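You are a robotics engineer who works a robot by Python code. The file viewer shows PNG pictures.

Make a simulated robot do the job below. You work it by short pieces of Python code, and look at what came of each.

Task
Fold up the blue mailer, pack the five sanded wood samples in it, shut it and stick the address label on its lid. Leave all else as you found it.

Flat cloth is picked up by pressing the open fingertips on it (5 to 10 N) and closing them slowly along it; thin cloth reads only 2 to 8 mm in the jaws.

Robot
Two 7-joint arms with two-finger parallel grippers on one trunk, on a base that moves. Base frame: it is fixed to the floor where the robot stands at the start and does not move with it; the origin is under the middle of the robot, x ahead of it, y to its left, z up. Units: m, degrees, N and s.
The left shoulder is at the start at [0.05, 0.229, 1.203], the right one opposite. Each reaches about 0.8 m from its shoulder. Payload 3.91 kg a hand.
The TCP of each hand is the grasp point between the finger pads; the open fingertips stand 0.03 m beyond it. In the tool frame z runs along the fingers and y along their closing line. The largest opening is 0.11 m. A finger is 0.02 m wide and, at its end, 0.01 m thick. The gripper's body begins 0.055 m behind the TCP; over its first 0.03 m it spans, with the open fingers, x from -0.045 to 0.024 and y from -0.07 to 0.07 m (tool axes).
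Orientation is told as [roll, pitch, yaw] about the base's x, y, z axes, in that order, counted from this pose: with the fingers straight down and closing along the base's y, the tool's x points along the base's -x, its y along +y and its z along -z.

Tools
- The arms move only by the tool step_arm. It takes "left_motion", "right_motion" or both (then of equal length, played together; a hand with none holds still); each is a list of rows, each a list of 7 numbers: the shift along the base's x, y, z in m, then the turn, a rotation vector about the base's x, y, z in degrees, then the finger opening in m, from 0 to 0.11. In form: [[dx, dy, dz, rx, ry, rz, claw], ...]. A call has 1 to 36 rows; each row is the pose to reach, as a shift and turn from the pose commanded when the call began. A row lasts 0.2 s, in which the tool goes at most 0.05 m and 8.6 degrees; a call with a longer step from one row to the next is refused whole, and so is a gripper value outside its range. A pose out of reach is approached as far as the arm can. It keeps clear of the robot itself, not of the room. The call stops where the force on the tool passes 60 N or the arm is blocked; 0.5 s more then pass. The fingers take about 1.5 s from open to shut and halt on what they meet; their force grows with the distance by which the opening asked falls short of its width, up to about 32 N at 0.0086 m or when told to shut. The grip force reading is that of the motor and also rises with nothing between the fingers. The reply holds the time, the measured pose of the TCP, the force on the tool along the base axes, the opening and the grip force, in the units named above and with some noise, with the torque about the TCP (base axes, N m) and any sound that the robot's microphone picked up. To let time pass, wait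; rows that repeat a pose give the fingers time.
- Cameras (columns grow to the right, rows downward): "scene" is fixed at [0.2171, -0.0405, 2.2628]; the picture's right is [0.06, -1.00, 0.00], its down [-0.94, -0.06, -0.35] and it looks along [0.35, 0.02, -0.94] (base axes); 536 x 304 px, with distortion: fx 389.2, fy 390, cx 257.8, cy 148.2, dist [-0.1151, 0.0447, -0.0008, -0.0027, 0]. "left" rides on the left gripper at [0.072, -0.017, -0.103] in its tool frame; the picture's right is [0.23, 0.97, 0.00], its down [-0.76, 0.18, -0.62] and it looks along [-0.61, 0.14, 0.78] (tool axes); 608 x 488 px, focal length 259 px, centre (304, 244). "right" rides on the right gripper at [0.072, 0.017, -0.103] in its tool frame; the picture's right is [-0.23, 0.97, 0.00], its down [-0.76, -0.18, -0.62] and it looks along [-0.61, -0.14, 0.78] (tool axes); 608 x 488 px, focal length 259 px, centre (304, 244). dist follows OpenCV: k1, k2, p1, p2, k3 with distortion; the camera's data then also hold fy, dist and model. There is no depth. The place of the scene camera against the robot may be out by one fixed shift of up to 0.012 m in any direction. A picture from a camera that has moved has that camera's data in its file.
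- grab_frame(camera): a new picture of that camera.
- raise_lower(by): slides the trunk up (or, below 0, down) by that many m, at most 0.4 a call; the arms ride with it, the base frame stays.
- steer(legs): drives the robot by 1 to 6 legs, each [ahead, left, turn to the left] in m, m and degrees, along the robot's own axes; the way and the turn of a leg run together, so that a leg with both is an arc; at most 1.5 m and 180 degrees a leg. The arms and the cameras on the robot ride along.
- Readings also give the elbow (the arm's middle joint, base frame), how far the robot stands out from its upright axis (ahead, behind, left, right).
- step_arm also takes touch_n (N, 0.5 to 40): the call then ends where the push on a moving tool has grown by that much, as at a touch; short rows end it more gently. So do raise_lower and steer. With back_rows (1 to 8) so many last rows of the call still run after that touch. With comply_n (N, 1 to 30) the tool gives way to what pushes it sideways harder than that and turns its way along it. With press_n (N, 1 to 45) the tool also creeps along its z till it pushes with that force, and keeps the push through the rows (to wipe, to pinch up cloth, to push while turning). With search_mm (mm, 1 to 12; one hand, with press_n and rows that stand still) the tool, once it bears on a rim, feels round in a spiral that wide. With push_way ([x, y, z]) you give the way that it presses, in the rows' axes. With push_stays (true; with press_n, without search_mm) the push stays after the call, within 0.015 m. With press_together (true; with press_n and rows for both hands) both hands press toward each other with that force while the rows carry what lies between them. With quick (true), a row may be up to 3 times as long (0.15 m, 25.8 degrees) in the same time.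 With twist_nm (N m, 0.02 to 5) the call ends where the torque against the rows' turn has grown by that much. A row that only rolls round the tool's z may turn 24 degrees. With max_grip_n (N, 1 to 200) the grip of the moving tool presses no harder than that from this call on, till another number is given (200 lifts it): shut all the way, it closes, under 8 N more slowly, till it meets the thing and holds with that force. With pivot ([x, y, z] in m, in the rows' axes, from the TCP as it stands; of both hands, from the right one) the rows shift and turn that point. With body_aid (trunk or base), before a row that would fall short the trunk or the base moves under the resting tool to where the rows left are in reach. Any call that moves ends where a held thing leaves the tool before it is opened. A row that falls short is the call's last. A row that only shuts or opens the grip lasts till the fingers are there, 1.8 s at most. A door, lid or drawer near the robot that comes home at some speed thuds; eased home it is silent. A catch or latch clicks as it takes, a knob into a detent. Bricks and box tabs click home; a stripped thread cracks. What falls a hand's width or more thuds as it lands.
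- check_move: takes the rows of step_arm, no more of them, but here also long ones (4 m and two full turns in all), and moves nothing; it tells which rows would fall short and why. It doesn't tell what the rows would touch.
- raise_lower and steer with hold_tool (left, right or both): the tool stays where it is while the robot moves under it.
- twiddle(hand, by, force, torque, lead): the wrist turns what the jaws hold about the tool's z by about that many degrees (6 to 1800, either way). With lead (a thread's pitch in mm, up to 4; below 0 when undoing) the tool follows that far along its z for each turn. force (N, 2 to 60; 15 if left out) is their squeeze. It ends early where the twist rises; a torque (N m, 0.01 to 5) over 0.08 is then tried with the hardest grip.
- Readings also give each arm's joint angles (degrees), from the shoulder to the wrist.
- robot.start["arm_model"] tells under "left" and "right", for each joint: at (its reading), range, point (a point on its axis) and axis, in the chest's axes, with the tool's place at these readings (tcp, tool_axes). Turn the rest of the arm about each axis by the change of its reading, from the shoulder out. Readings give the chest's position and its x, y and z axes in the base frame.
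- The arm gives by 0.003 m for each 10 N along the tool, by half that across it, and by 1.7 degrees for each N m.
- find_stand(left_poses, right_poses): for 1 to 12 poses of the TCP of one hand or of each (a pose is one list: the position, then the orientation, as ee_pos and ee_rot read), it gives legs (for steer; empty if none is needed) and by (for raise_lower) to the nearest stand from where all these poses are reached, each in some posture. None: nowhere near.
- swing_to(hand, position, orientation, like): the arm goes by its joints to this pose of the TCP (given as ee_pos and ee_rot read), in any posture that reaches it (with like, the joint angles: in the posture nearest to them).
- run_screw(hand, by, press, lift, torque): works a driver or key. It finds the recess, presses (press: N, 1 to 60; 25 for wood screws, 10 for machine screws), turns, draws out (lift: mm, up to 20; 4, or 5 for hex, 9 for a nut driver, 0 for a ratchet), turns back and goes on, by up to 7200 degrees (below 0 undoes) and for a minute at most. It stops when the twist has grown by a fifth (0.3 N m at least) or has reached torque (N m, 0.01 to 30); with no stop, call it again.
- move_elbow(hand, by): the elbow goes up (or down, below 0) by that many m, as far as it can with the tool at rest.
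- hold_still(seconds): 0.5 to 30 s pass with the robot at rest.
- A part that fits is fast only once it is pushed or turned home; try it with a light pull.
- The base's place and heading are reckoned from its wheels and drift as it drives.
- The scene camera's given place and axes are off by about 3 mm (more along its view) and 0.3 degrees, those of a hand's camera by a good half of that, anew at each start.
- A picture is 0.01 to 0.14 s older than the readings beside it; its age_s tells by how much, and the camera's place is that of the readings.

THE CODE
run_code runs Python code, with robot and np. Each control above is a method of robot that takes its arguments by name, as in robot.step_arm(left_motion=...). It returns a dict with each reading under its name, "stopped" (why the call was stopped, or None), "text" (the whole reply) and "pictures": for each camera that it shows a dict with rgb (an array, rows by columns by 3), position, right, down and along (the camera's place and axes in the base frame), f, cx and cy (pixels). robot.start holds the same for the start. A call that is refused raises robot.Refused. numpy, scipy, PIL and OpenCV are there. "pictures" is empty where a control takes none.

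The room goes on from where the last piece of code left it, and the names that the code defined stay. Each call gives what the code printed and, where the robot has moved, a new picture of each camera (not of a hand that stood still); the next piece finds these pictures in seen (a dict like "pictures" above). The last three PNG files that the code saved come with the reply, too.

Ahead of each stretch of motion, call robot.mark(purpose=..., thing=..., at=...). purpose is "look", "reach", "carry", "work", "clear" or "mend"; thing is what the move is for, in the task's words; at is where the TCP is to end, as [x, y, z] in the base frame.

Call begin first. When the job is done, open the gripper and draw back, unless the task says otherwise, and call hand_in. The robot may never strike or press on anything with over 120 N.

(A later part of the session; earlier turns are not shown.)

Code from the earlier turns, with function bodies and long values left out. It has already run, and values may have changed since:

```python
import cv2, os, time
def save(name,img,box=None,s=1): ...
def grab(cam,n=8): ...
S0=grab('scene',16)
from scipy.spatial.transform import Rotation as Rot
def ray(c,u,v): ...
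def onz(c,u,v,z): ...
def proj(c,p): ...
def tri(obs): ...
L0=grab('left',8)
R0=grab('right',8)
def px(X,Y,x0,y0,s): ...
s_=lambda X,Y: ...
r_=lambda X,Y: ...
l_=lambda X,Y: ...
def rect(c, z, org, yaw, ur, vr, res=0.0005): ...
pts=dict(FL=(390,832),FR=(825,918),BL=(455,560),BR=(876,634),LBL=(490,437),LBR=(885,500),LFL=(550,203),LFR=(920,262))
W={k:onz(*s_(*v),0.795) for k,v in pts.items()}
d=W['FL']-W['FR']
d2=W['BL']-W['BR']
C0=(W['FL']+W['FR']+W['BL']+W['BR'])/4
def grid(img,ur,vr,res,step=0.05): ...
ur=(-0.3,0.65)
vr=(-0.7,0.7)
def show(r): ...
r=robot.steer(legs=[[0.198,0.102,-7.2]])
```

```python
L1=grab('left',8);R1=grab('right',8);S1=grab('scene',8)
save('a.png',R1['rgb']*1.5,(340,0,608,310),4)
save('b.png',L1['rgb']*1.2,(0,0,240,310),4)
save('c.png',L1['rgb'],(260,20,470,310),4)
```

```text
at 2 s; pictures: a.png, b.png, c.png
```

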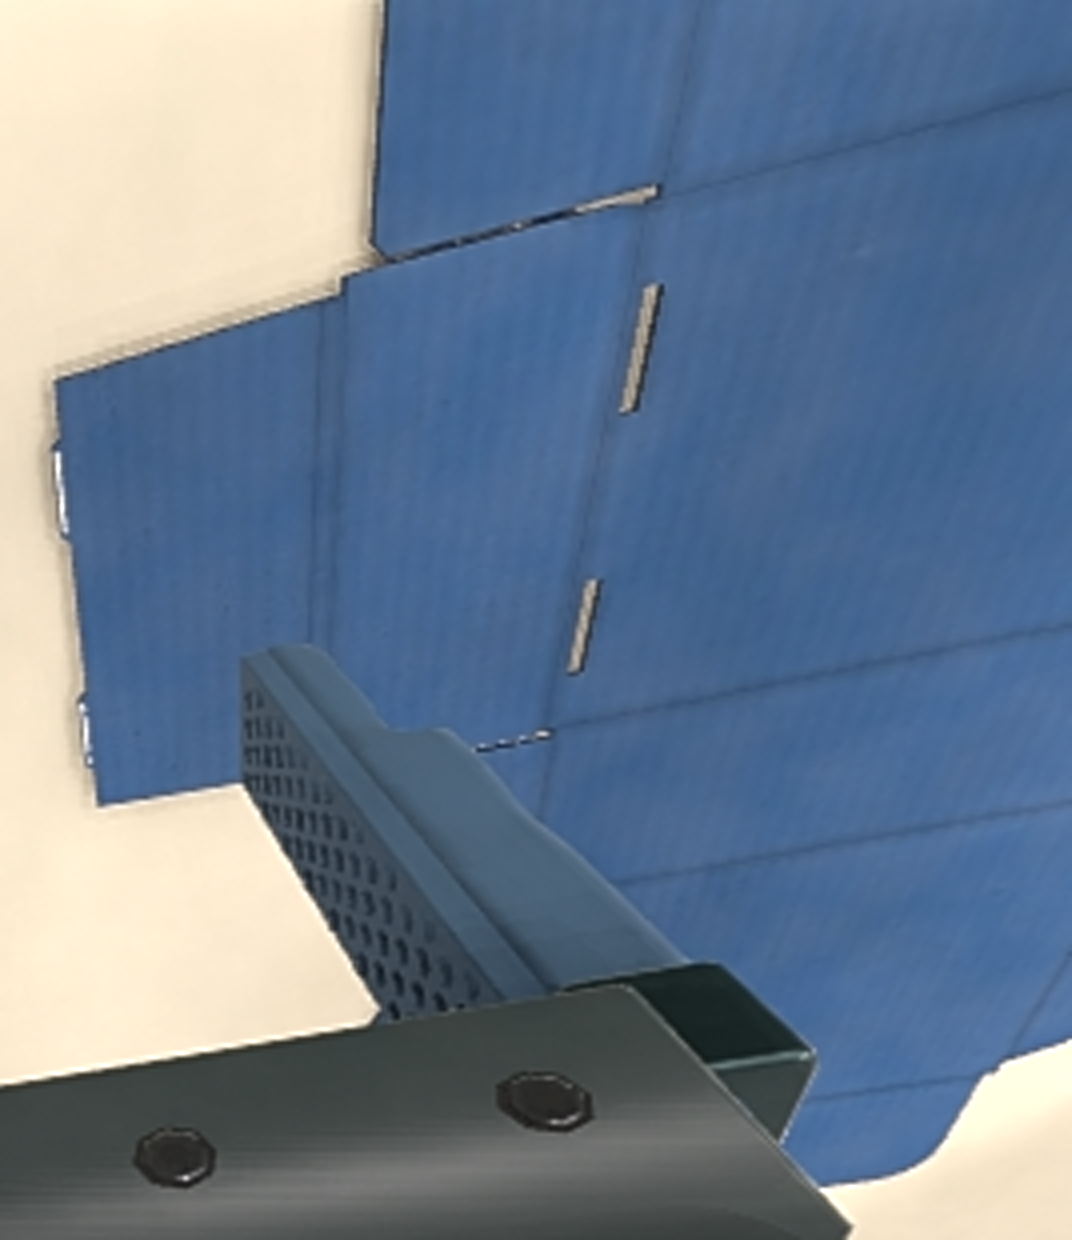

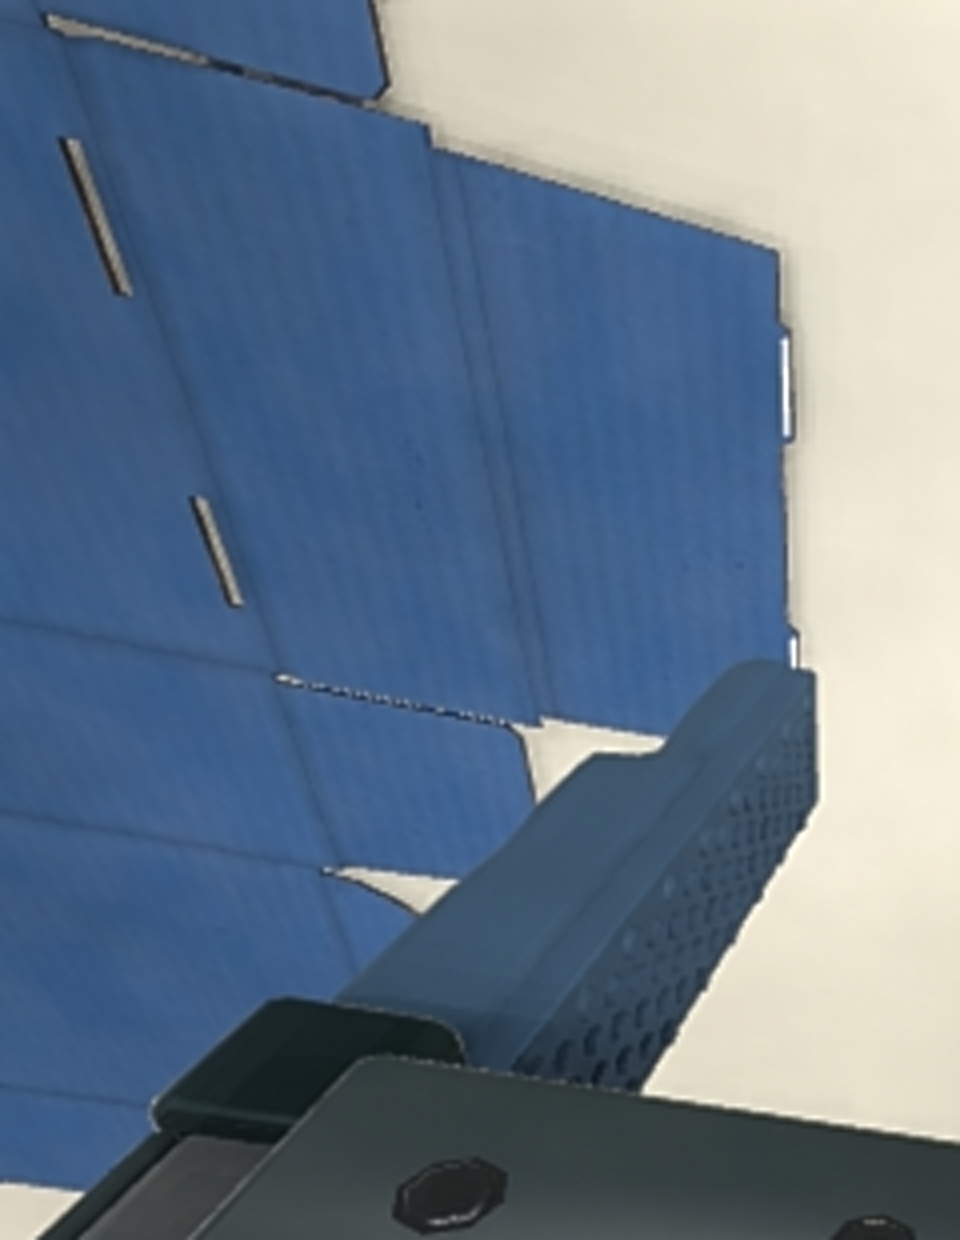

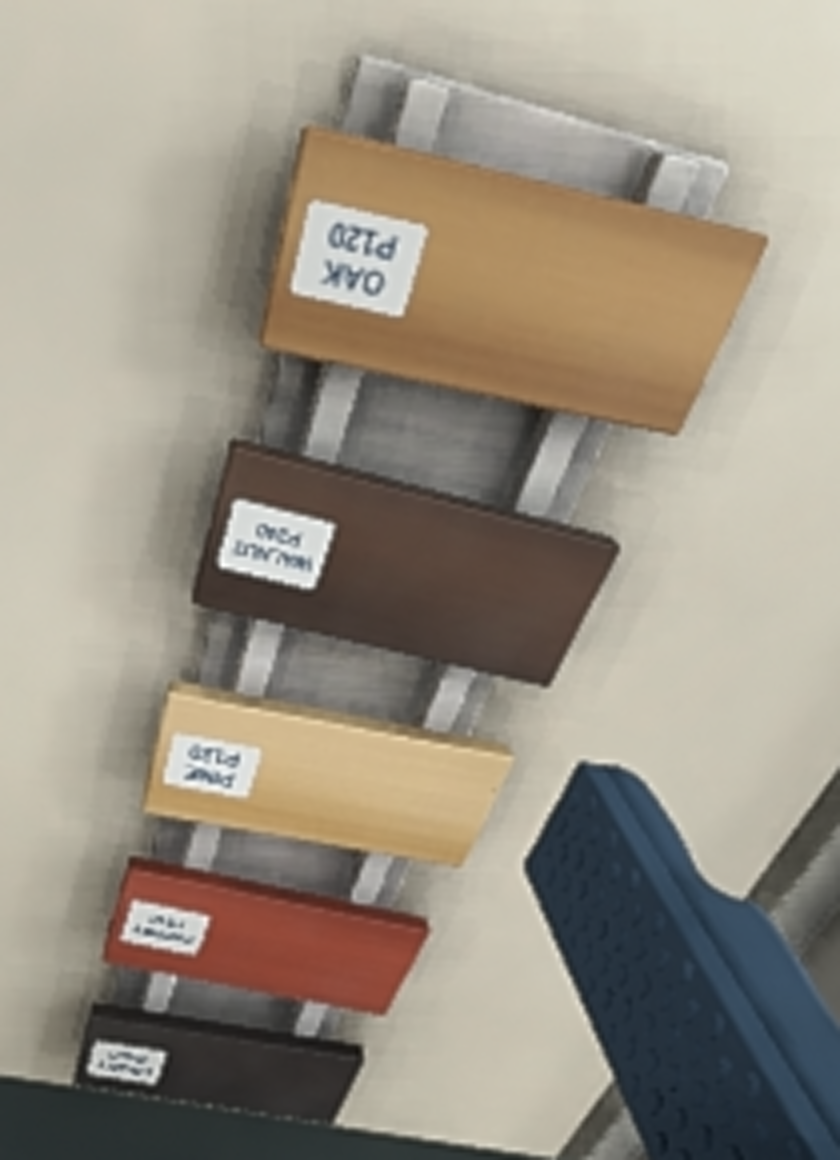

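```python
r1=lambda X,Y:(R1,)+px(X,Y,340,0,4)
l1=lambda X,Y:(L1,)+px(X,Y,0,0,4)
for n,o in dict(FR=[r_(690,450),r1(657,191)],slotn=[r_(677,515),r1(653,286)],slotf=[r_(638,602),r1(627,412)],RI=[r_(127,520),r1(57,381)],
  FL=[l_(458,437),l1(48,21)],LI=[l_(903,572),l1(779,252)],tabL=[l_(897,650),l1(788,438)],
  slotL_vs_scene=[s_(403,797),l1(71,140)],slotL2=[s_(449,595),l1(235,605)],slotR=[s_(824,878),r1(653,286)],slotR2=[s_(857,670),r1(575,673)],
  LIs=[s_(103,765),l1(779,252)],RIs=[s_(1122,955),r1(57,381)],RI2s=[s_(1160,698),r1(98,805)]).items():
    print(n,*tri(o))
def tobox(p,C=None,yaw=None):
    C=C0 if C is None else C; yaw=-7.2 if yaw is None else yaw
    return Rot.from_euler('z',-yaw,degrees=True).apply(np.array(p)-C)
for z in (0.79,0.795,0.80):
    print(z,[tobox(onz(*q,z))[:2] for q in (r1(653,286),r1(575,673),l1(71,140),l1(235,605))])
ur=(-0.2,0.42);vr=(-0.33,0.33)
save('a.png',grid(rect(R1,0.795,C0,-7.2,ur,vr)*1.5,ur,vr,0.0005))
save('b.png',grid(rect(L1,0.795,C0,-7.2,ur,vr)*1.2,ur,vr,0.0005))
```

```text
FR [ 0.5284 -0.0996  0.7954] [0.0005, 0.0005]
slotn [ 0.552  -0.0978  0.7947] [0.0003, 0.0003]
slotf [ 0.5851 -0.1013  0.7933] [0.0003, 0.0003]
RI [ 0.5166 -0.2628  0.7918] [0.0008, 0.0008]
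FL [0.5586 0.1386 0.802 ] [0.0004, 0.0004]
LI [0.5865 0.3011 0.8006] [0.0012, 0.0012]
tabL [0.6307 0.2989 0.8016] [0.0006, 0.0006]
slotL_vs_scene [0.5808 0.1383 0.8097] [0.0003, 0.0003]
slotL2 [0.6969 0.1234 0.8096] [0.0021, 0.0021]
slotR [ 0.5538 -0.0951  0.7904] [0.0006, 0.0006]
slotR2 [ 0.6752 -0.1079  0.7861] [0.0012, 0.0012]
LIs [0.5865 0.3057 0.8118] [0.0014, 0.0014]
RIs [ 0.52   -0.2612  0.7844] [0.0021, 0.0021]
RI2s [ 0.6714 -0.2815  0.7798] [0.0008, 0.0008]
0.79 [array([-0.0615, -0.1171]), array([ 0.0576, -0.117 ]), array([-0.0601,  0.1012]), array([0.0618, 0.101 ])]
0.795 [array([-0.0627, -0.1201]), array([ 0.0548, -0.12  ]), array([-0.0611,  0.1054]), array([0.0591, 0.1053])]
0.8 [array([-0.0638, -0.1232]), array([ 0.052, -0.123]), array([-0.062 ,  0.1096]), array([0.0564, 0.1095])]
at 2 s; pictures: a.png, b.png
```

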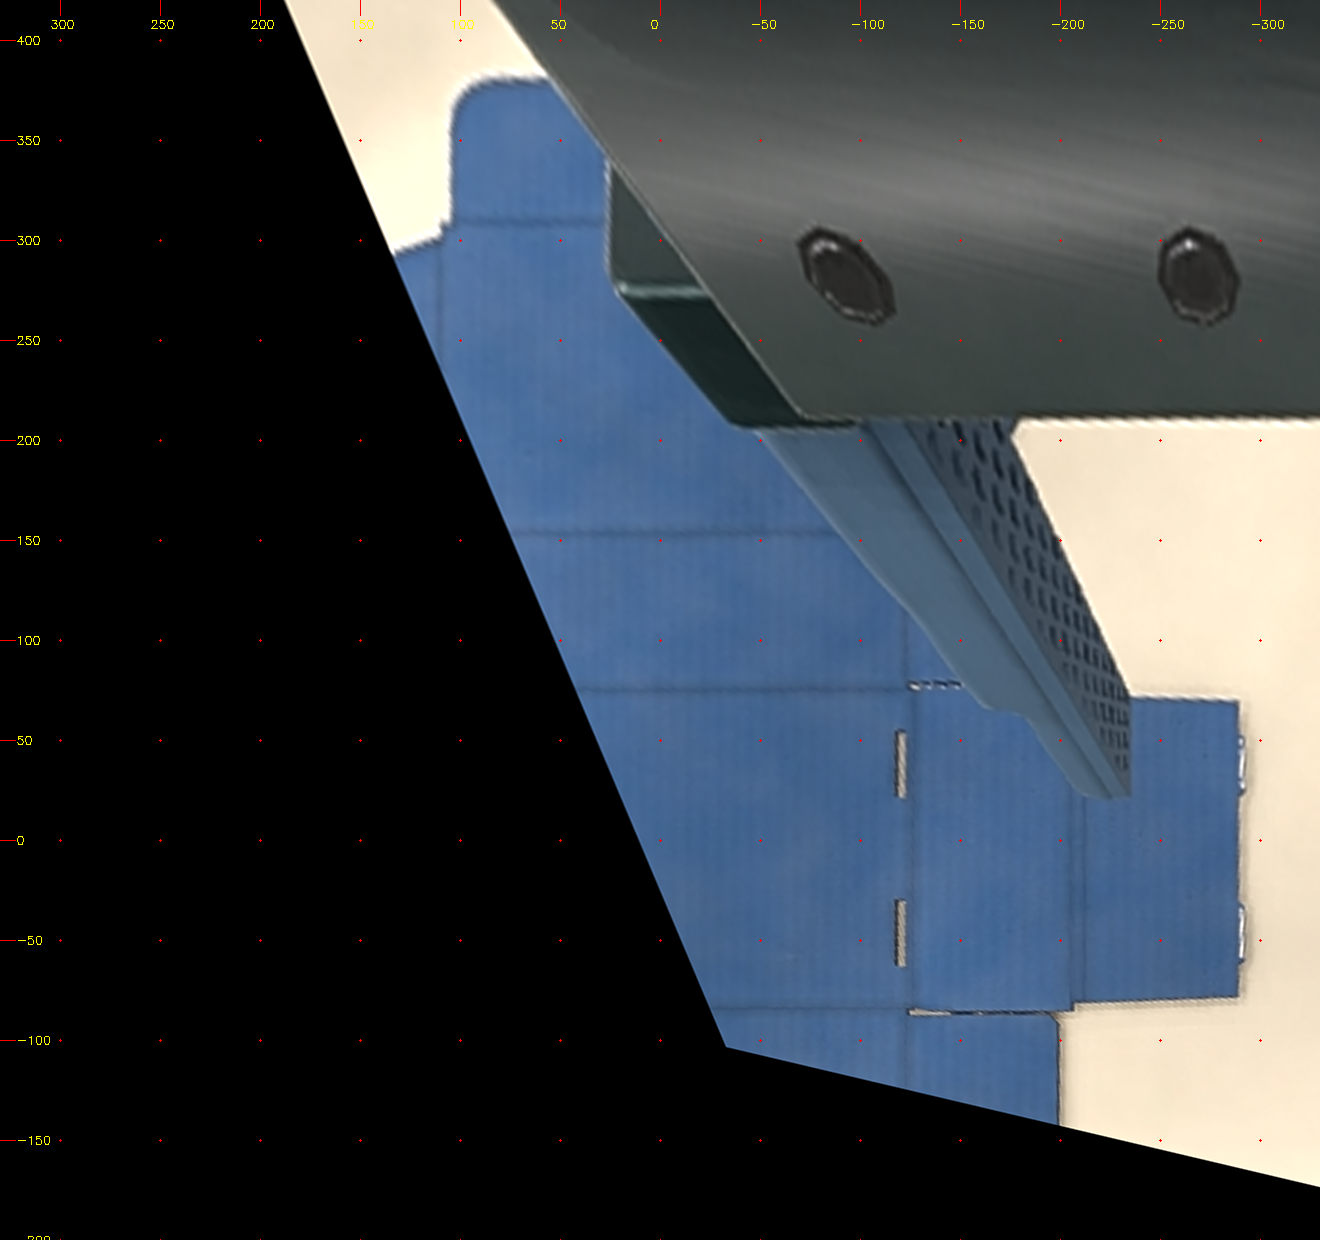

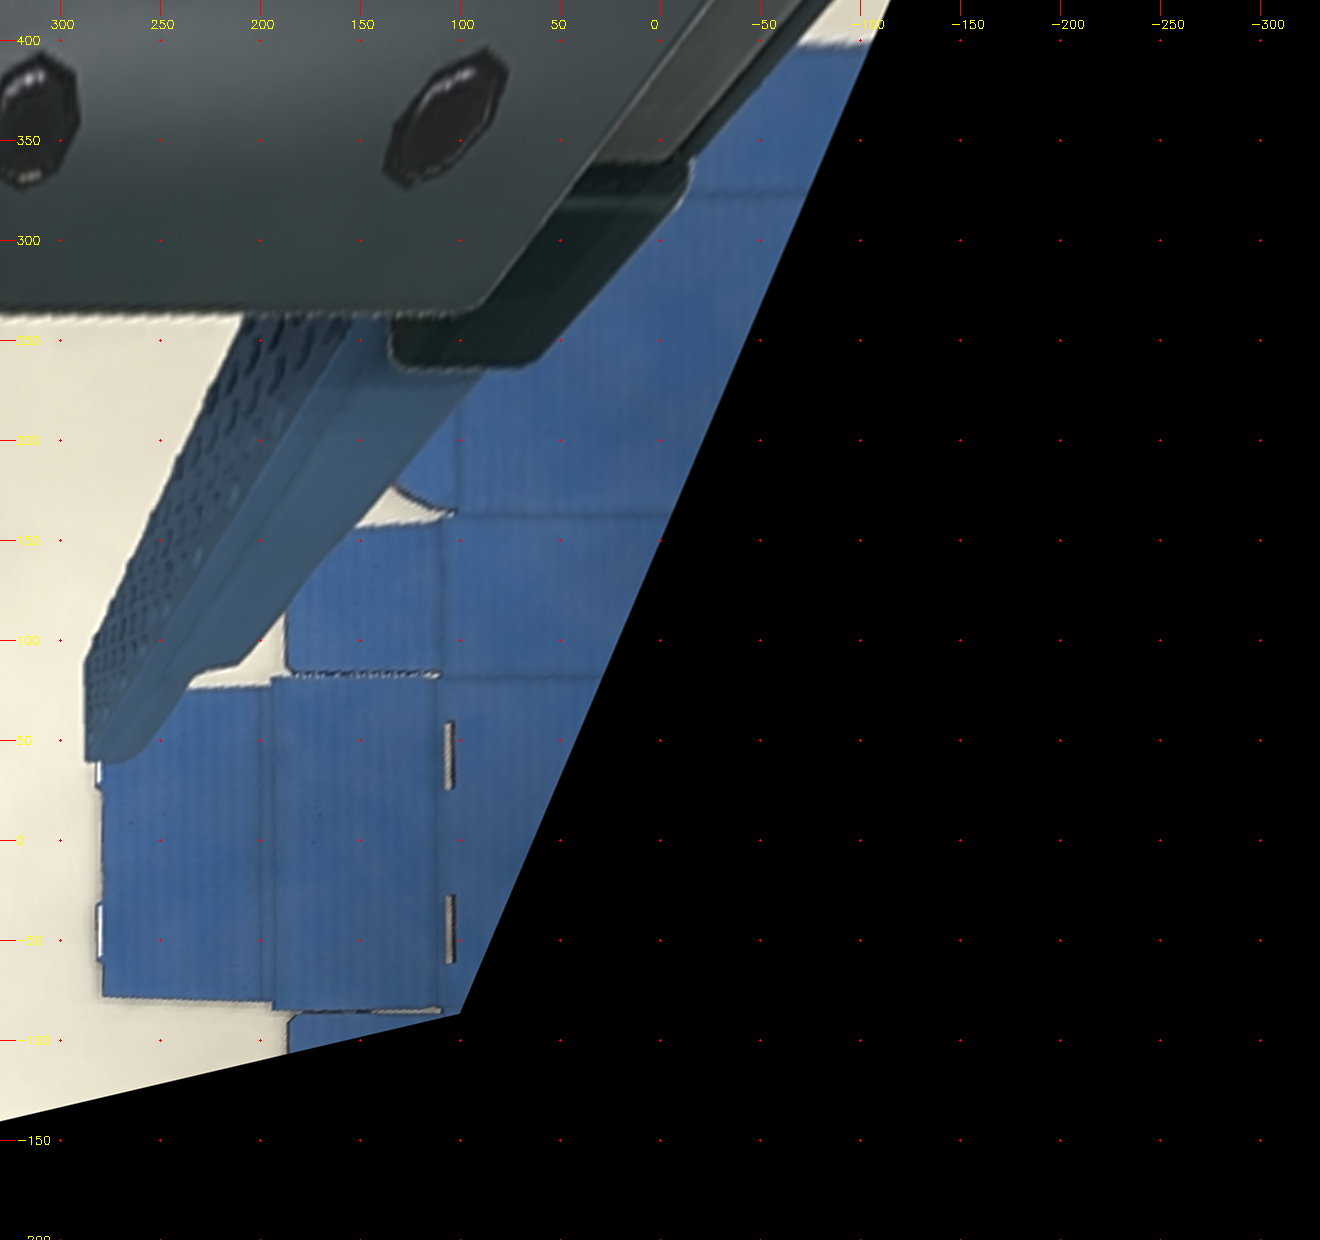

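```python
from scipy.interpolate import PchipInterpolator
RD=Rot.from_matrix(np.diag([-1.,1,-1]))
BOX=dict(C=np.array([0.6255,0.0095,0.798]),yaw=-7.2)
def Rb(): return Rot.from_euler('z',BOX['yaw'],degrees=True)
def B2W(p): return BOX['C']+Rb().apply(np.array(p,float))
def W2B(p): return Rb().inv().apply(np.array(p,float)-BOX['C'])
def ori(yaw=0,ra=0,rb=0):
    # box-frame hand orientation: yaw first, then turn about a, then about b
    return Rot.from_euler('y',rb,degrees=True)*Rot.from_euler('x',ra,degrees=True)*Rot.from_euler('z',yaw,degrees=True)*RD
CMD={};LAST={}
def meas(r,h): return np.array(r[h+'_ee_pos']),Rot.from_euler('xyz',r[h+'_ee_rot'],degrees=True)*RD
def sync(r,hands=('left','right')):
    for h in hands:
        p,R=meas(r,h); CMD[h]=[p,R,CMD[h][2] if h in CMD else 0.11]
sync(r);LAST['r']=r
def WP(p,R,o,pt=(0,0,0)):
    # pose whose tool point pt lies at box point p
    Rw=Rb()*R
    return [B2W(p)-Rw.apply(np.array(pt,float)),Rw,o]
def cur(h,pt=(0,0,0),m=False):
    p,R=(meas(LAST['r'],h) if m else CMD[h][:2]); return W2B(p+R.apply(np.array(pt,float)))
def curR(h): return Rb().inv()*CMD[h][1]
def _curve(h,wps,v,w):
    p0,R0_,o0=CMD[h]
    Q=[np.r_[0,0,0,0,0,0,o0]]+[np.r_[p-p0,np.degrees((R*R0_.inv()).as_rotvec()),o] for p,R,o in wps]
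    Q=np.array(Q);d=np.diff(Q,axis=0)
    L=np.maximum.reduce([np.linalg.norm(d[:,:3],axis=1)/v,np.linalg.norm(d[:,3:6],axis=1)/w,abs(d[:,6])/0.016,np.full(len(d),1e-3)])
    s=np.r_[0,np.cumsum(L)];return PchipInterpolator(s,Q),s[-1]
def _ok(rows,o0):
    q=np.vstack([np.r_[np.zeros(6),o0],rows]);d=np.linalg.norm(np.diff(q[:,:3],axis=0),axis=1).max()
    Rr=Rot.from_rotvec(np.radians(q[:,3:6]));a=np.degrees((Rr[1:]*Rr[:-1].inv()).magnitude()).max()
    return d<0.049 and a<8.4
def mkrows(paths,v=0.04,w=7.0,ease=True,hold=0):
    cv={h:_curve(h,wp,v,w) for h,wp in paths.items()}
    n=int(np.ceil(max(c[1] for c in cv.values())))+(1 if ease else 0);n=max(n,1)
    while True:
        if ease and n>2:
            wt=np.ones(n);wt[0]=wt[-1]=0.5;t=np.cumsum(wt)/wt.sum()
        else: t=np.arange(1,n+1)/n
        out={h:c[0](t*c[1]) for h,c in cv.items()}
        if all(_ok(o,CMD[h][2]) for h,o in out.items()):break
        n+=1
    for h in out:
        out[h][:,6]=np.clip(out[h][:,6],0,0.11)
        if hold: out[h]=np.vstack([out[h]]+[out[h][-1:]]*hold)
    return out
def brief(r):
    s='t=%.1f stopped=%s'%(r.get('clock',-1),r['stopped'])
    for h in ('left','right'):
        p,R=meas(r,h);e=(Rb().inv()*R*RD.inv()).as_euler('xyz',degrees=True)
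        s+='\n %s tcp(box mm)=%s rpy=%s F=%s M=%s open=%.4f grip=%.1f q=%s elb=%s'%(h[0].upper(),np.round(W2B(p)*1000,1),np.round(e,1),np.round(Rb().inv().apply(r[h+'_force']),1),np.round(Rb().inv().apply(r[h+'_moment']),2),r[h+'_opening'],r[h+'_grasp_force'],np.round(r[h+'_joint angles']).astype(int),np.round(W2B(r[h+'_elbow']),2))
    keys=set(k for k in r if k not in ('stopped','text','pictures'))
    known=set(robot.start.keys())
    for ln in r['text'].split('\n'):
        if ln.split(':')[0] not in known: s+='\n  >> '+ln
    print(s)
def send(rows,**kw):
    r=robot.step_arm(**{h+'_motion':np.round(x,5).tolist() for h,x in rows.items()},**kw)
    LAST['r']=r
    for h,x in rows.items():
        p0,R0_,_=CMD[h];e=x[-1]
        CMD[h]=[p0+e[:3],Rot.from_rotvec(np.radians(e[3:6]))*R0_,float(e[6])]
    if r['stopped'] or 'press_n' in kw or 'comply_n' in kw: sync(r,list(rows))
    brief(r);return r
def go(left=None,right=None,v=0.04,w=7.0,ease=True,hold=0,**kw):
    paths={h:p for h,p in (('left',left),('right',right)) if p}
    return send(mkrows(paths,v,w,ease,hold),**kw)
def chk(left=None,right=None,v=0.04,w=7.0):
    paths={h:p for h,p in (('left',left),('right',right)) if p}
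    rows=mkrows(paths,v,w)
    r=robot.check_move(**{h+'_motion':np.round(x,5).tolist() for h,x in rows.items()});print(len(list(rows.values())[0]),'rows:',r['text']);return r
def mark(purpose,thing,wp): robot.mark(purpose=purpose,thing=thing,at=[float(round(x,4)) for x in wp[0]])
brief(r)
TIP=(0,0,0.03)
RF=ori(90,0,-2.5)
print(RF.apply([0,0.055,0.03]),RF.apply([0,-0.055,0.03]),RF.apply([1,0,0]))
Lw=[WP([0.0,0.2,0.13],ori(0),0.11,TIP),WP([0.03,0.05,0.035],ori(0),0.11,TIP)]
Rw=[WP([-0.165,-0.19,0.12],ori(55,0,-2),0.11,(0,0.055,0.03)),WP([-0.168,-0.10,0.035],RF,0.11,(0,0.055,0.03))]
chk(Lw,Rw)
```

```text
t=2.0 stopped=None
 L tcp(box mm)=[-50.8 409.2 230.9] rpy=[-0.1  0.  -0.2] F=[ 0.5 -0.3 -0.5] M=[0.01 0.03 0.01] open=0.1097 grip=0.0 q=[  72   81  -67  115  -90   96 -146] elb=[-0.31  0.56  0.39]
 R tcp(box mm)=[ -69.4 -344.4  247.3] rpy=[-0.1  0.  -0.1] F=[0.3 0.7 0.7] M=[-0.03 -0.02  0.03] open=0.1097 grip=0.0 q=[-14 133  -4 120 122 -54  24] elb=[-0.31 -0.43  0.6 ]
[-0.0536  0.     -0.0324] [ 0.0563 -0.     -0.0276] [-0. -1. -0.]
14 rows: right hand would fall short: row 12, 13, 14 (row 12: joint 1, 2 at its end (1 is at the shoulder); short by 0.005 m and 1.0 degrees; another posture of the arm reaches the last pose; with body_aid the robot looks for a place from which the rows are in reach)
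at 2 s; pictures: scene
```

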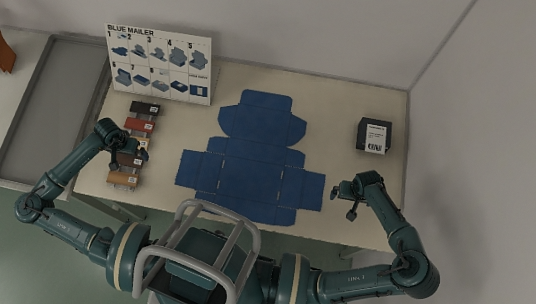

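```python
from scipy.optimize import least_squares
AM=robot.start['arm_model']
def chest():
    r=LAST['r'];hd=r['robot x, y, heading'][2]
    return np.array(r['chest position']),Rot.from_euler('z',hd,degrees=True)
def fk(h,q):
    m=AM[h];T=np.eye(4);pts=[]
    for i in range(7):
        p=np.array(m['point'][i]);pts.append(T[:3,:3]@p+T[:3,3])
        a=np.array(m['axis'][i]);Rj=cv2.Rodrigues(a/np.linalg.norm(a)*np.radians(q[i]-m['at'][i]))[0]
        J=np.eye(4);J[:3,:3]=Rj;J[:3,3]=p-Rj@p;T=T@J
    c,Rc=chest();Rc=Rc.as_matrix()
    p=c+Rc@(T[:3,:3]@np.array(m['tcp'])+T[:3,3]);R=Rc@T[:3,:3]@np.array(m['tool_axes']).T
    return p,R,c+np.array(pts)@Rc.T
def ik(h,wp,q0,eh=None,wreg=0.0003):
    lo,hi=np.array(AM[h]['range']).T;Rt=wp[1].as_matrix()
    def f(q):
        p,R,pts=fk(h,q)
        e=np.r_[(p-wp[0])*10,cv2.Rodrigues(R@Rt.T)[0].ravel()*2,(q-q0)*wreg]
        if eh is not None: e=np.r_[e,(pts[3][2]-BOX['C'][2]-eh)*1.0]
        return e
    s=least_squares(f,np.clip(q0,lo+1e-3,hi-1e-3),bounds=(lo,hi),x_scale=50)
    return s.x,np.linalg.norm(s.fun[:3])/10,np.degrees(np.linalg.norm(s.fun[3:6])/2)
for h in ('left','right'):
    p,R,pts=fk(h,r[h+'_joint angles']);print(p,r[h+'_ee_pos'],W2B(pts[3]),W2B(pts[1]))
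qL=np.array([70,70,-67,110,90,-90,30.]);qR=np.array([70,70,67,110,90,-90,-30.])
for h,wp,qs in (('left',Lw[-1],[qL,np.array(r['left_joint angles'])]),('right',Rw[-1],[qR,np.array([70,70,67,110,-90,90,150.])])):
    for q0 in qs:
        for eh in (0.25,0.33,0.42):
            q,e,ea=ik(h,wp,q0,eh);print(h,eh,np.round(q),round(e,4),round(ea,1),W2B(fk(h,q)[2][3]))
```

```text
[0.6283 0.4222 1.0283] [0.6264, 0.4218, 1.0289] [-0.3076  0.5603  0.3907] [-0.3753  0.2575  0.4048]
[ 0.5144 -0.3239  1.0456] [0.5135, -0.3235, 1.0453] [-0.3045 -0.4282  0.6036] [-0.3761 -0.2005  0.4048]
left 0.25 [ 59.  14. -75.  84.  59. -93.  65.] 0.0 0.0 [-0.1119  0.3151  0.2507]
left 0.33 [ 76.  15. -99.  84.  78. -77.  72.] 0.0 0.0 [-0.0807  0.3197  0.3287]
left 0.42 [  94.    8. -125.   84.   99.  -57.   72.] 0.0 0.0 [-0.0661  0.2848  0.4164]
left 0.25 [  59.   14.  -75.   84. -121.   93. -115.] 0.0 0.0 [-0.1118  0.3151  0.2507]
left 0.33 [  76.   15.  -99.   84. -102.   77. -108.] 0.0 0.0 [-0.0807  0.3197  0.3286]
left 0.42 [  94.    8. -124.   84.  -81.   57. -108.] 0.0 0.0 [-0.0661  0.285   0.4162]
right 0.25 [ 49.  42. -78. 127.  53. -94. -10.] 0.0 0.0 [-0.1904 -0.3928  0.2466]
right 0.33 [  72.   42. -103.  127.   61.  -79.   -0.] 0.0 0.0 [-0.1451 -0.3922  0.3249]
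right 0.42 [  95.   33. -128.  127.   68.  -60.    9.] 0.0001 0.0 [-0.1075 -0.3563  0.4138]
right 0.25 [  49.   42.  -78.  127. -127.   94.  170.] 0.0 0.0 [-0.1904 -0.3929  0.2466]
right 0.33 [  55.   43.  -85.  126. -124.   90.  172.] 0.0011 0.5 [-0.178  -0.3966  0.2677]
right 0.42 [  58.   43.  -87.  126. -122.   87.  172.] 0.0026 1.2 [-0.1734 -0.3986  0.2777]
at 2 s; pictures: none, as the robot has not moved
```

```python
save('a.png',R1['rgb'],(40,30,240,260),5)
for uv in [(76,63),(64,67),(176,228),(163,228)]: print(uv,W2B(onz(R1,*uv,0.797)))
for uv in [(407,91),(410,90),(403,228)]: print(uv,W2B(onz(S1,*uv,0.797)))
Rpre=WP([-0.168,-0.11,0.07],RF,0.11,(0,0.055,0.03))
q1,e,ea=ik('right',Rpre,np.array([60,42,-90,127,57,-87,-5.]),0.28);print(q1,e)
q0=np.array(r['right_joint angles'])
for t in np.linspace(0,1,11):
    p,R,pts=fk('right',q0+(q1-q0)*t);print(round(t,1),W2B(p),W2B(pts[3]),np.round(Rb().inv().apply(R[:,2]),2))
```

```text
(76, 63) [-0.1776 -0.5822 -0.001 ]
(64, 67) [-0.1775 -0.5982 -0.001 ]
(176, 228) [ 0.0507 -0.5924 -0.001 ]
(163, 228) [ 0.0458 -0.6133 -0.001 ]
(407, 91) [ 0.5152 -0.588  -0.001 ]
(410, 90) [ 0.5229 -0.6011 -0.001 ]
(403, 228) [-0.0803 -0.6047 -0.001 ]
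[ 57.0694  44.7769 -80.4889 130.5074  60.7912 -93.6402  -7.4487] 4.416260482769139e-06
0.0 [-0.0684 -0.3447  0.2476] [-0.3045 -0.4282  0.6036] [-0. -0. -1.]
0.1 [-0.0936 -0.3706  0.2295] [-0.3353 -0.4593  0.5718] [-0.02  0.03 -1.  ]
0.2 [-0.1158 -0.3786  0.2032] [-0.3573 -0.4835  0.5316] [-0.05  0.08 -1.  ]
0.3 [-0.1319 -0.3701  0.1732] [-0.3686 -0.5003  0.486 ] [-0.08  0.13 -0.99]
0.4 [-0.1409 -0.3478  0.1441] [-0.3681 -0.5093  0.4383] [-0.11  0.17 -0.98]
0.5 [-0.1434 -0.3149  0.1194] [-0.3558 -0.5102  0.3921] [-0.14  0.19 -0.97]
0.6 [-0.141  -0.2751  0.1016] [-0.3327 -0.5033  0.3508] [-0.16  0.19 -0.97]
0.7 [-0.1355 -0.2321  0.0915] [-0.3006 -0.4888  0.3171] [-0.16  0.17 -0.97]
0.8 [-0.1285 -0.1889  0.0889] [-0.2621 -0.4671  0.2934] [-0.13  0.12 -0.98]
0.9 [-0.1212 -0.1477  0.093 ] [-0.2203 -0.439   0.281 ] [-0.06  0.06 -1.  ]
1.0 [-0.1144 -0.11    0.1024] [-0.1784 -0.4053  0.2804] [ 0.04 -0.   -1.  ]
at 2 s; pictures: a.png
```

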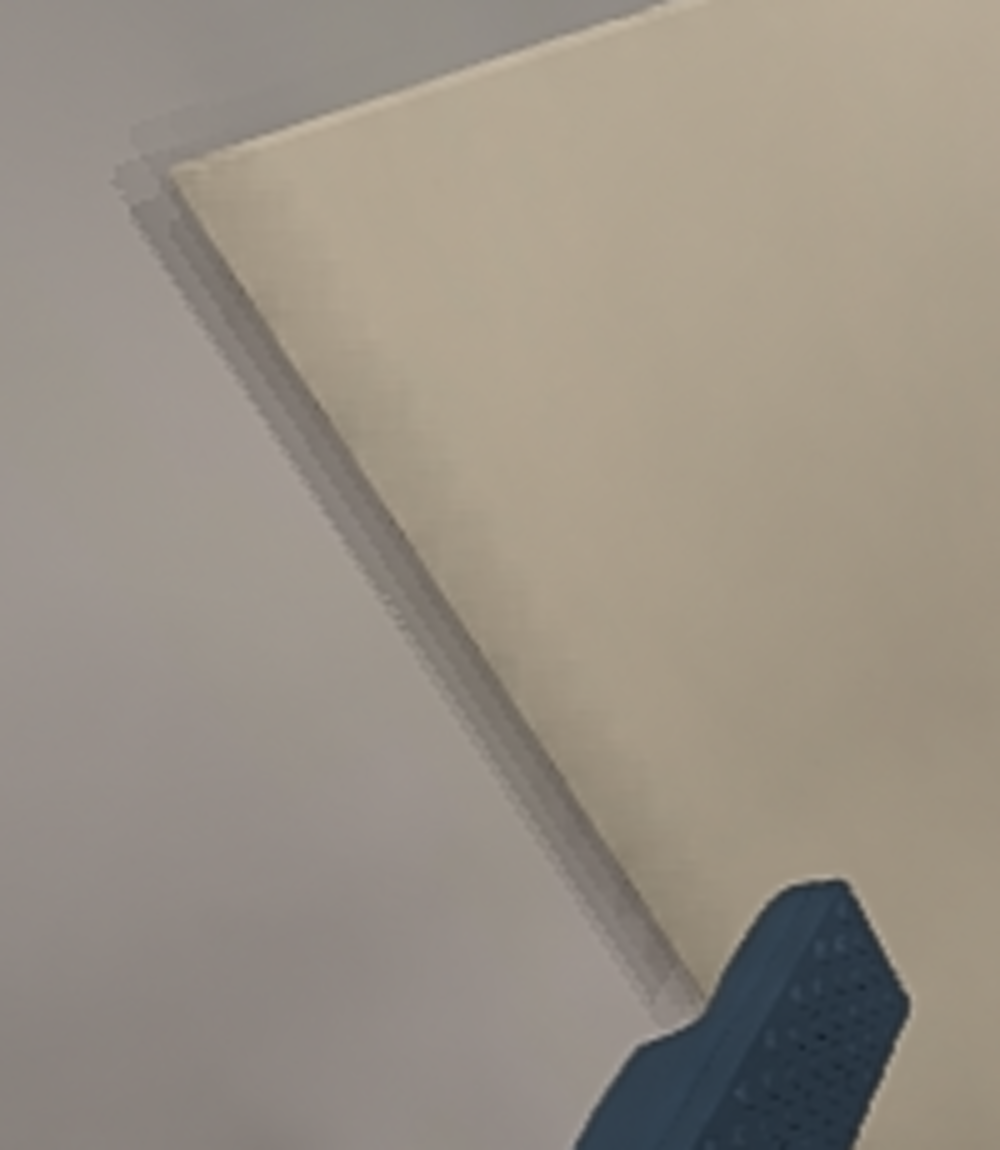

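```python
def swing(h,wp,like):
    e=(wp[1]*RD.inv()).as_euler('xyz',degrees=True)
    r=robot.swing_to(hand=h,position=[float(x) for x in wp[0]],orientation=[float(x) for x in e],like=[float(x) for x in like])
    LAST['r']=r
    if r['stopped']: sync(r,[h])
    else: CMD[h]=[wp[0].copy(),wp[1],CMD[h][2]]
    brief(r);return r
mark('reach','front wall of the blue mailer',Rpre)
r=swing('right',Rpre,q1)
R2=grab('right',6)
Lw=[WP([0.0,0.2,0.13],ori(0),0.11,TIP),WP([0.03,0.055,0.035],ori(0),0.11,TIP)]
Rw=[WP([-0.168,-0.10,0.025],RF,0.11,(0,0.055,0.03))]
chk(Lw,Rw)
ur=(-0.2,0.2);vr=(-0.25,0.3)
save('a.png',grid(rect(R2,BOX['C'][2],BOX['C'],BOX['yaw'],ur,vr)*1.5,ur,vr,0.0005))
```

```text
t=5.4 stopped=None
 L tcp(box mm)=[-50.5 409.3 230.9] rpy=[-0.1  0.  -0.2] F=[ 0.3 -0.6  0.2] M=[-0.    0.01  0.02] open=0.1097 grip=0.0 q=[  72   81  -67  115  -90   96 -146] elb=[-0.31  0.56  0.39]
 R tcp(box mm)=[-115.5 -109.4  102.7] rpy=[-2.5 -0.2 89.9] F=[ 0.7  0.4 -0.3] M=[-0.01  0.02  0.03] open=0.1097 grip=0.1 q=[ 55  44 -79 130  60 -95  -8] elb=[-0.18 -0.41  0.27]
12 rows: every row is in reach
at 5 s; pictures: scene, right, a.png
```

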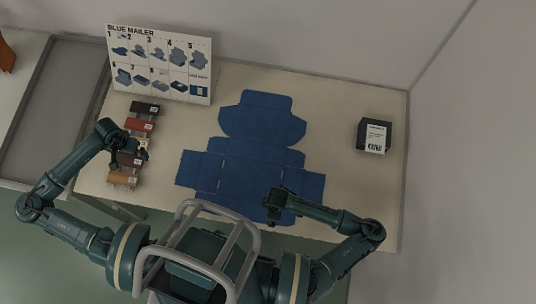

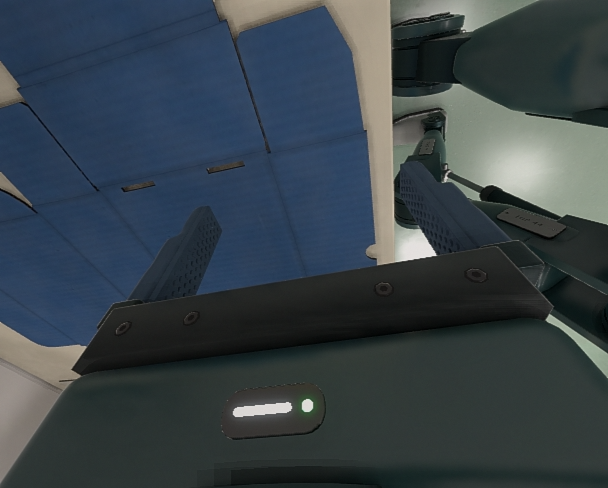

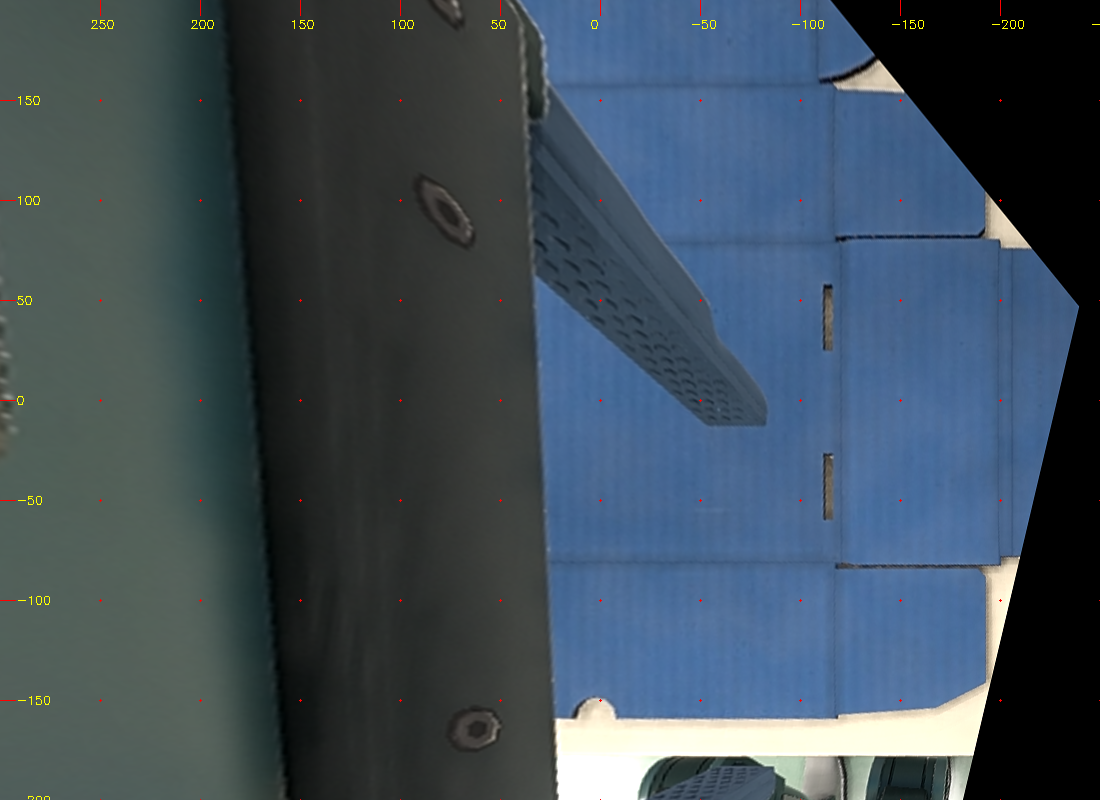

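```python
FP=(0,0.055,0.03)   # tip edge of the +y finger's pad at full opening
FM=(0,-0.055,0.03)
Lw=[WP([0.0,0.2,0.12],ori(0),0.11,TIP),WP([0.028,0.07,0.04],ori(0),0.11,TIP),WP([0.03,0.055,0.014],ori(0),0.11,TIP)]
Rw=[WP([-0.164,-0.10,0.014],RF,0.11,FP)]
mark('reach','base of the blue mailer',WP([0.03,0.055,0.0],ori(0),0.11,TIP))
r=go(Lw,Rw)
L2=grab('left',6)
r=go([WP([0.03,0.055,-0.008],ori(0),0.11,TIP)],v=0.004,ease=False,touch_n=4)
print(cur('left',TIP,True))
```

```text
t=8.2 stopped=None
 L tcp(box mm)=[30.7 54.  42.7] rpy=[ 0.   0.1 -0.2] F=[ 0.5 -0.2 -0.6] M=[ 0.01 -0.04  0.03] open=0.1097 grip=0.0 q=[  62   15  -83   82 -116   86 -114] elb=[-0.11  0.32  0.27]
 R tcp(box mm)=[-110.6 -100.2   46.3] rpy=[-2.5 -0.2 89.8] F=[-0.2 -0.   0.2] M=[ 0.04  0.01 -0.01] open=0.1097 grip=0.0 q=[ 51  42 -84 123  52 -88  -9] elb=[-0.19 -0.39  0.26]
  >> left joints allow a turn about the tool's z of: [60.0, -310.0]
  >> right joints allow a turn about the tool's z of: [210.0, -190.0]
t=9.6 stopped=stopped in row 5 (left hand): the force on the tool changed by as much as was asked; the commanded pose now lies on the row's line, as far along as the tool got
 L tcp(box mm)=[31.9 55.  35.7] rpy=[-0.1  0.  -0.2] F=[-0.3 -0.5  0.2] M=[-0.02 -0.    0.01] open=0.1097 grip=0.0 q=[  62   15  -84   81 -117   84 -114] elb=[-0.1   0.32  0.26]
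 R tcp(box mm)=[-110.8 -100.2   46.4] rpy=[-2.5 -0.2 89.8] F=[ 0.7  0.6 -0.5] M=[-0.03 -0.04  0.02] open=0.1097 grip=0.1 q=[ 51  42 -84 124  52 -88  -9] elb=[-0.19 -0.39  0.26]
  >> left joints allow a turn about the tool's z of: [60.0, -310.0]
  >> stopped in row 5 (left hand): the force on the tool changed by as much as was asked; the commanded pose now lies on the row's line, as far along as the tool got
[0.0319 0.055  0.0057]
at 10 s; pictures: scene, right, left
```

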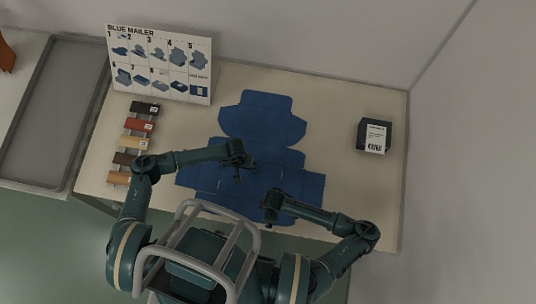

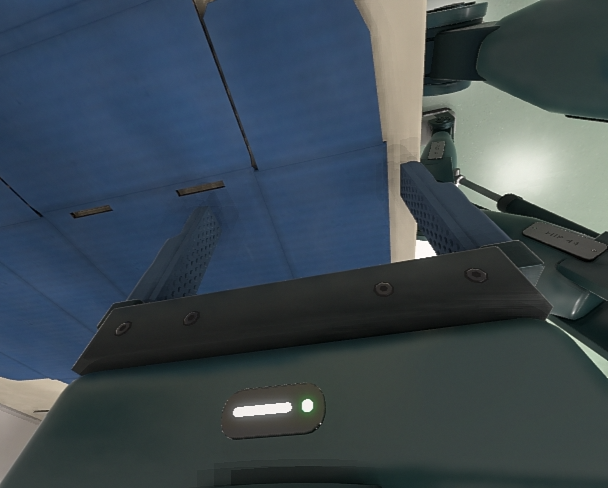

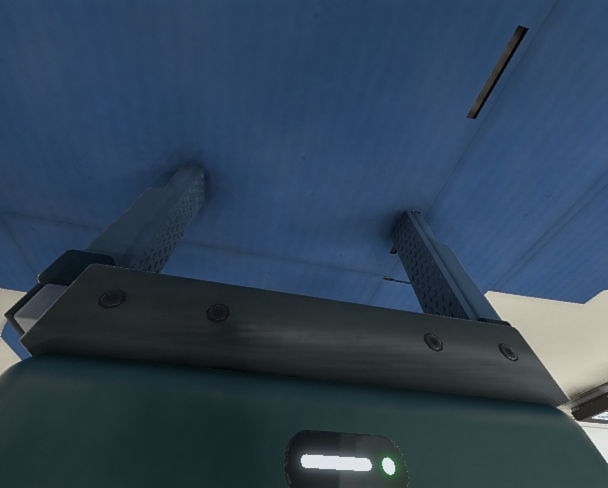

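```python
def still(h,n): return {h:np.tile(np.r_[np.zeros(6),CMD[h][2]],(n,1))}
robot.mark(purpose='work',thing='hold the base of the blue mailer down',at=[float(x) for x in CMD['left'][0]])
r=send(still('left',5),press_n=18,push_stays=True)
print(cur('left',TIP,True))
w=WP([-0.164,-0.10,-0.003],RF,0.11,FP)
mark('reach','front wall of the blue mailer',w)
r=go(None,[w],v=0.003,ease=False,touch_n=3)
print(cur('right',FP,True),cur('right',FM,True))
```

```text
t=10.8 stopped=None
 L tcp(box mm)=[31.7 55.1 35.6] rpy=[-0.1 -0.1 -0.2] F=[-3.8  3.3 17.1] M=[ 0.09  0.14 -0.04] open=0.1097 grip=0.1 q=[  62   15  -84   81 -117   84 -114] elb=[-0.11  0.32  0.26]
 R tcp(box mm)=[-112.3 -100.4   45.7] rpy=[-2.5 -0.2 89.8] F=[0.3 0.4 0.2] M=[-0.02 -0.01  0.01] open=0.1097 grip=0.1 q=[ 51  42 -84 123  52 -88  -9] elb=[-0.19 -0.39  0.26]
  >> left_mean force: [-2.12, 3.38, 15.18]
  >> left_still pressing with: 18
  >> right_mean force: [0.02, 0.15, -0.12]
  >> left joints allow a turn about the tool's z of: [60.0, -310.0]
[0.0318 0.0551 0.0056]
t=12.6 stopped=stopped in row 6 (right hand): the force on the tool changed by as much as was asked; the commanded pose now lies on the row's line, as far along as the tool got
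 L tcp(box mm)=[31.7 55.1 35.6] rpy=[-0.1 -0.1 -0.2] F=[-2.7  3.1 17.3] M=[0.08 0.09 0.  ] open=0.1097 grip=0.1 q=[  62   15  -84   81 -117   84 -114] elb=[-0.11  0.32  0.26]
 R tcp(box mm)=[-110.2  -99.1   33.4] rpy=[-2.4 -0.1 89.9] F=[-0.4 -0.8  1.3] M=[-0.07  0.12  0.03] open=0.1097 grip=0.1 q=[ 50  42 -85 122  51 -87 -10] elb=[-0.19 -0.39  0.25]
  >> left_still pressing with: 18
  >> right joints allow a turn about the tool's z of: [220.0, -190.0]
  >> stopped in row 6 (right hand): the force on the tool changed by as much as was asked; the commanded pose now lies on the row's line, as far along as the tool got
[-0.1639 -0.0989  0.0011] [-0.054  -0.0991  0.0057]
at 13 s; pictures: scene, right
```

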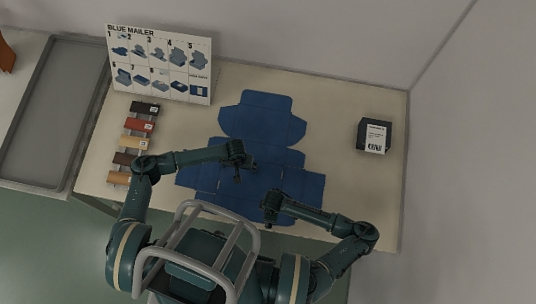

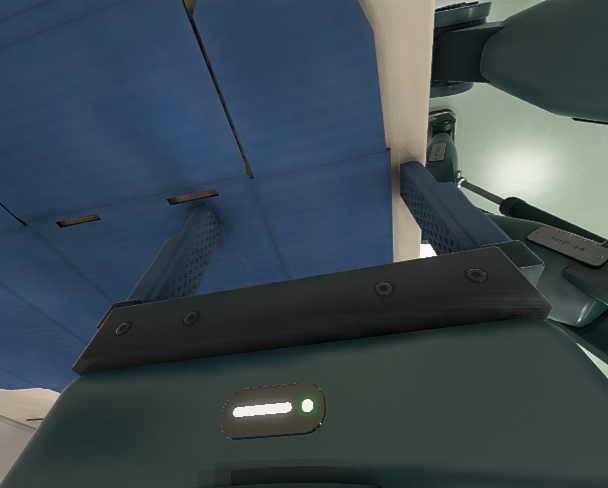

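```python
w=WP([-0.152,-0.099,0.0012],RF,0.11,FP)
mark('work','fold up the front wall of the blue mailer',w)
r=go(None,[w],v=0.0015,ease=False,touch_n=4)
print(cur('right',FP,True),cur('right',FM,True))
R3=grab('right',6);save('a.png',R3['rgb']*1.6,(340,110,480,280),7)
```

```text
t=14.5 stopped=stopped in row 7 (right hand): the force on the tool changed by as much as was asked; the commanded pose now lies on the row's line, as far along as the tool got
 L tcp(box mm)=[32.3 54.8 35.6] rpy=[-0.  -0.2  0.1] F=[-1.6  2.8 17.3] M=[0.13 0.13 0.11] open=0.1097 grip=0.2 q=[  62   15  -84   81 -117   84 -114] elb=[-0.11  0.32  0.26]
 R tcp(box mm)=[-104.7  -99.7   35.2] rpy=[-2.4 -0.1 90. ] F=[-1.2 -0.8  0.4] M=[0.   0.05 0.02] open=0.1097 grip=0.0 q=[ 51  41 -84 121  52 -87 -11] elb=[-0.18 -0.39  0.25]
  >> left_still pressing with: 18
  >> right joints allow a turn about the tool's z of: [220.0, -190.0]
  >> stopped in row 7 (right hand): the force on the tool changed by as much as was asked; the commanded pose now lies on the row's line, as far along as the tool got
[-0.1584 -0.0997  0.0029] [-0.0485 -0.0997  0.0075]
at 14 s; pictures: scene, right, a.png
```

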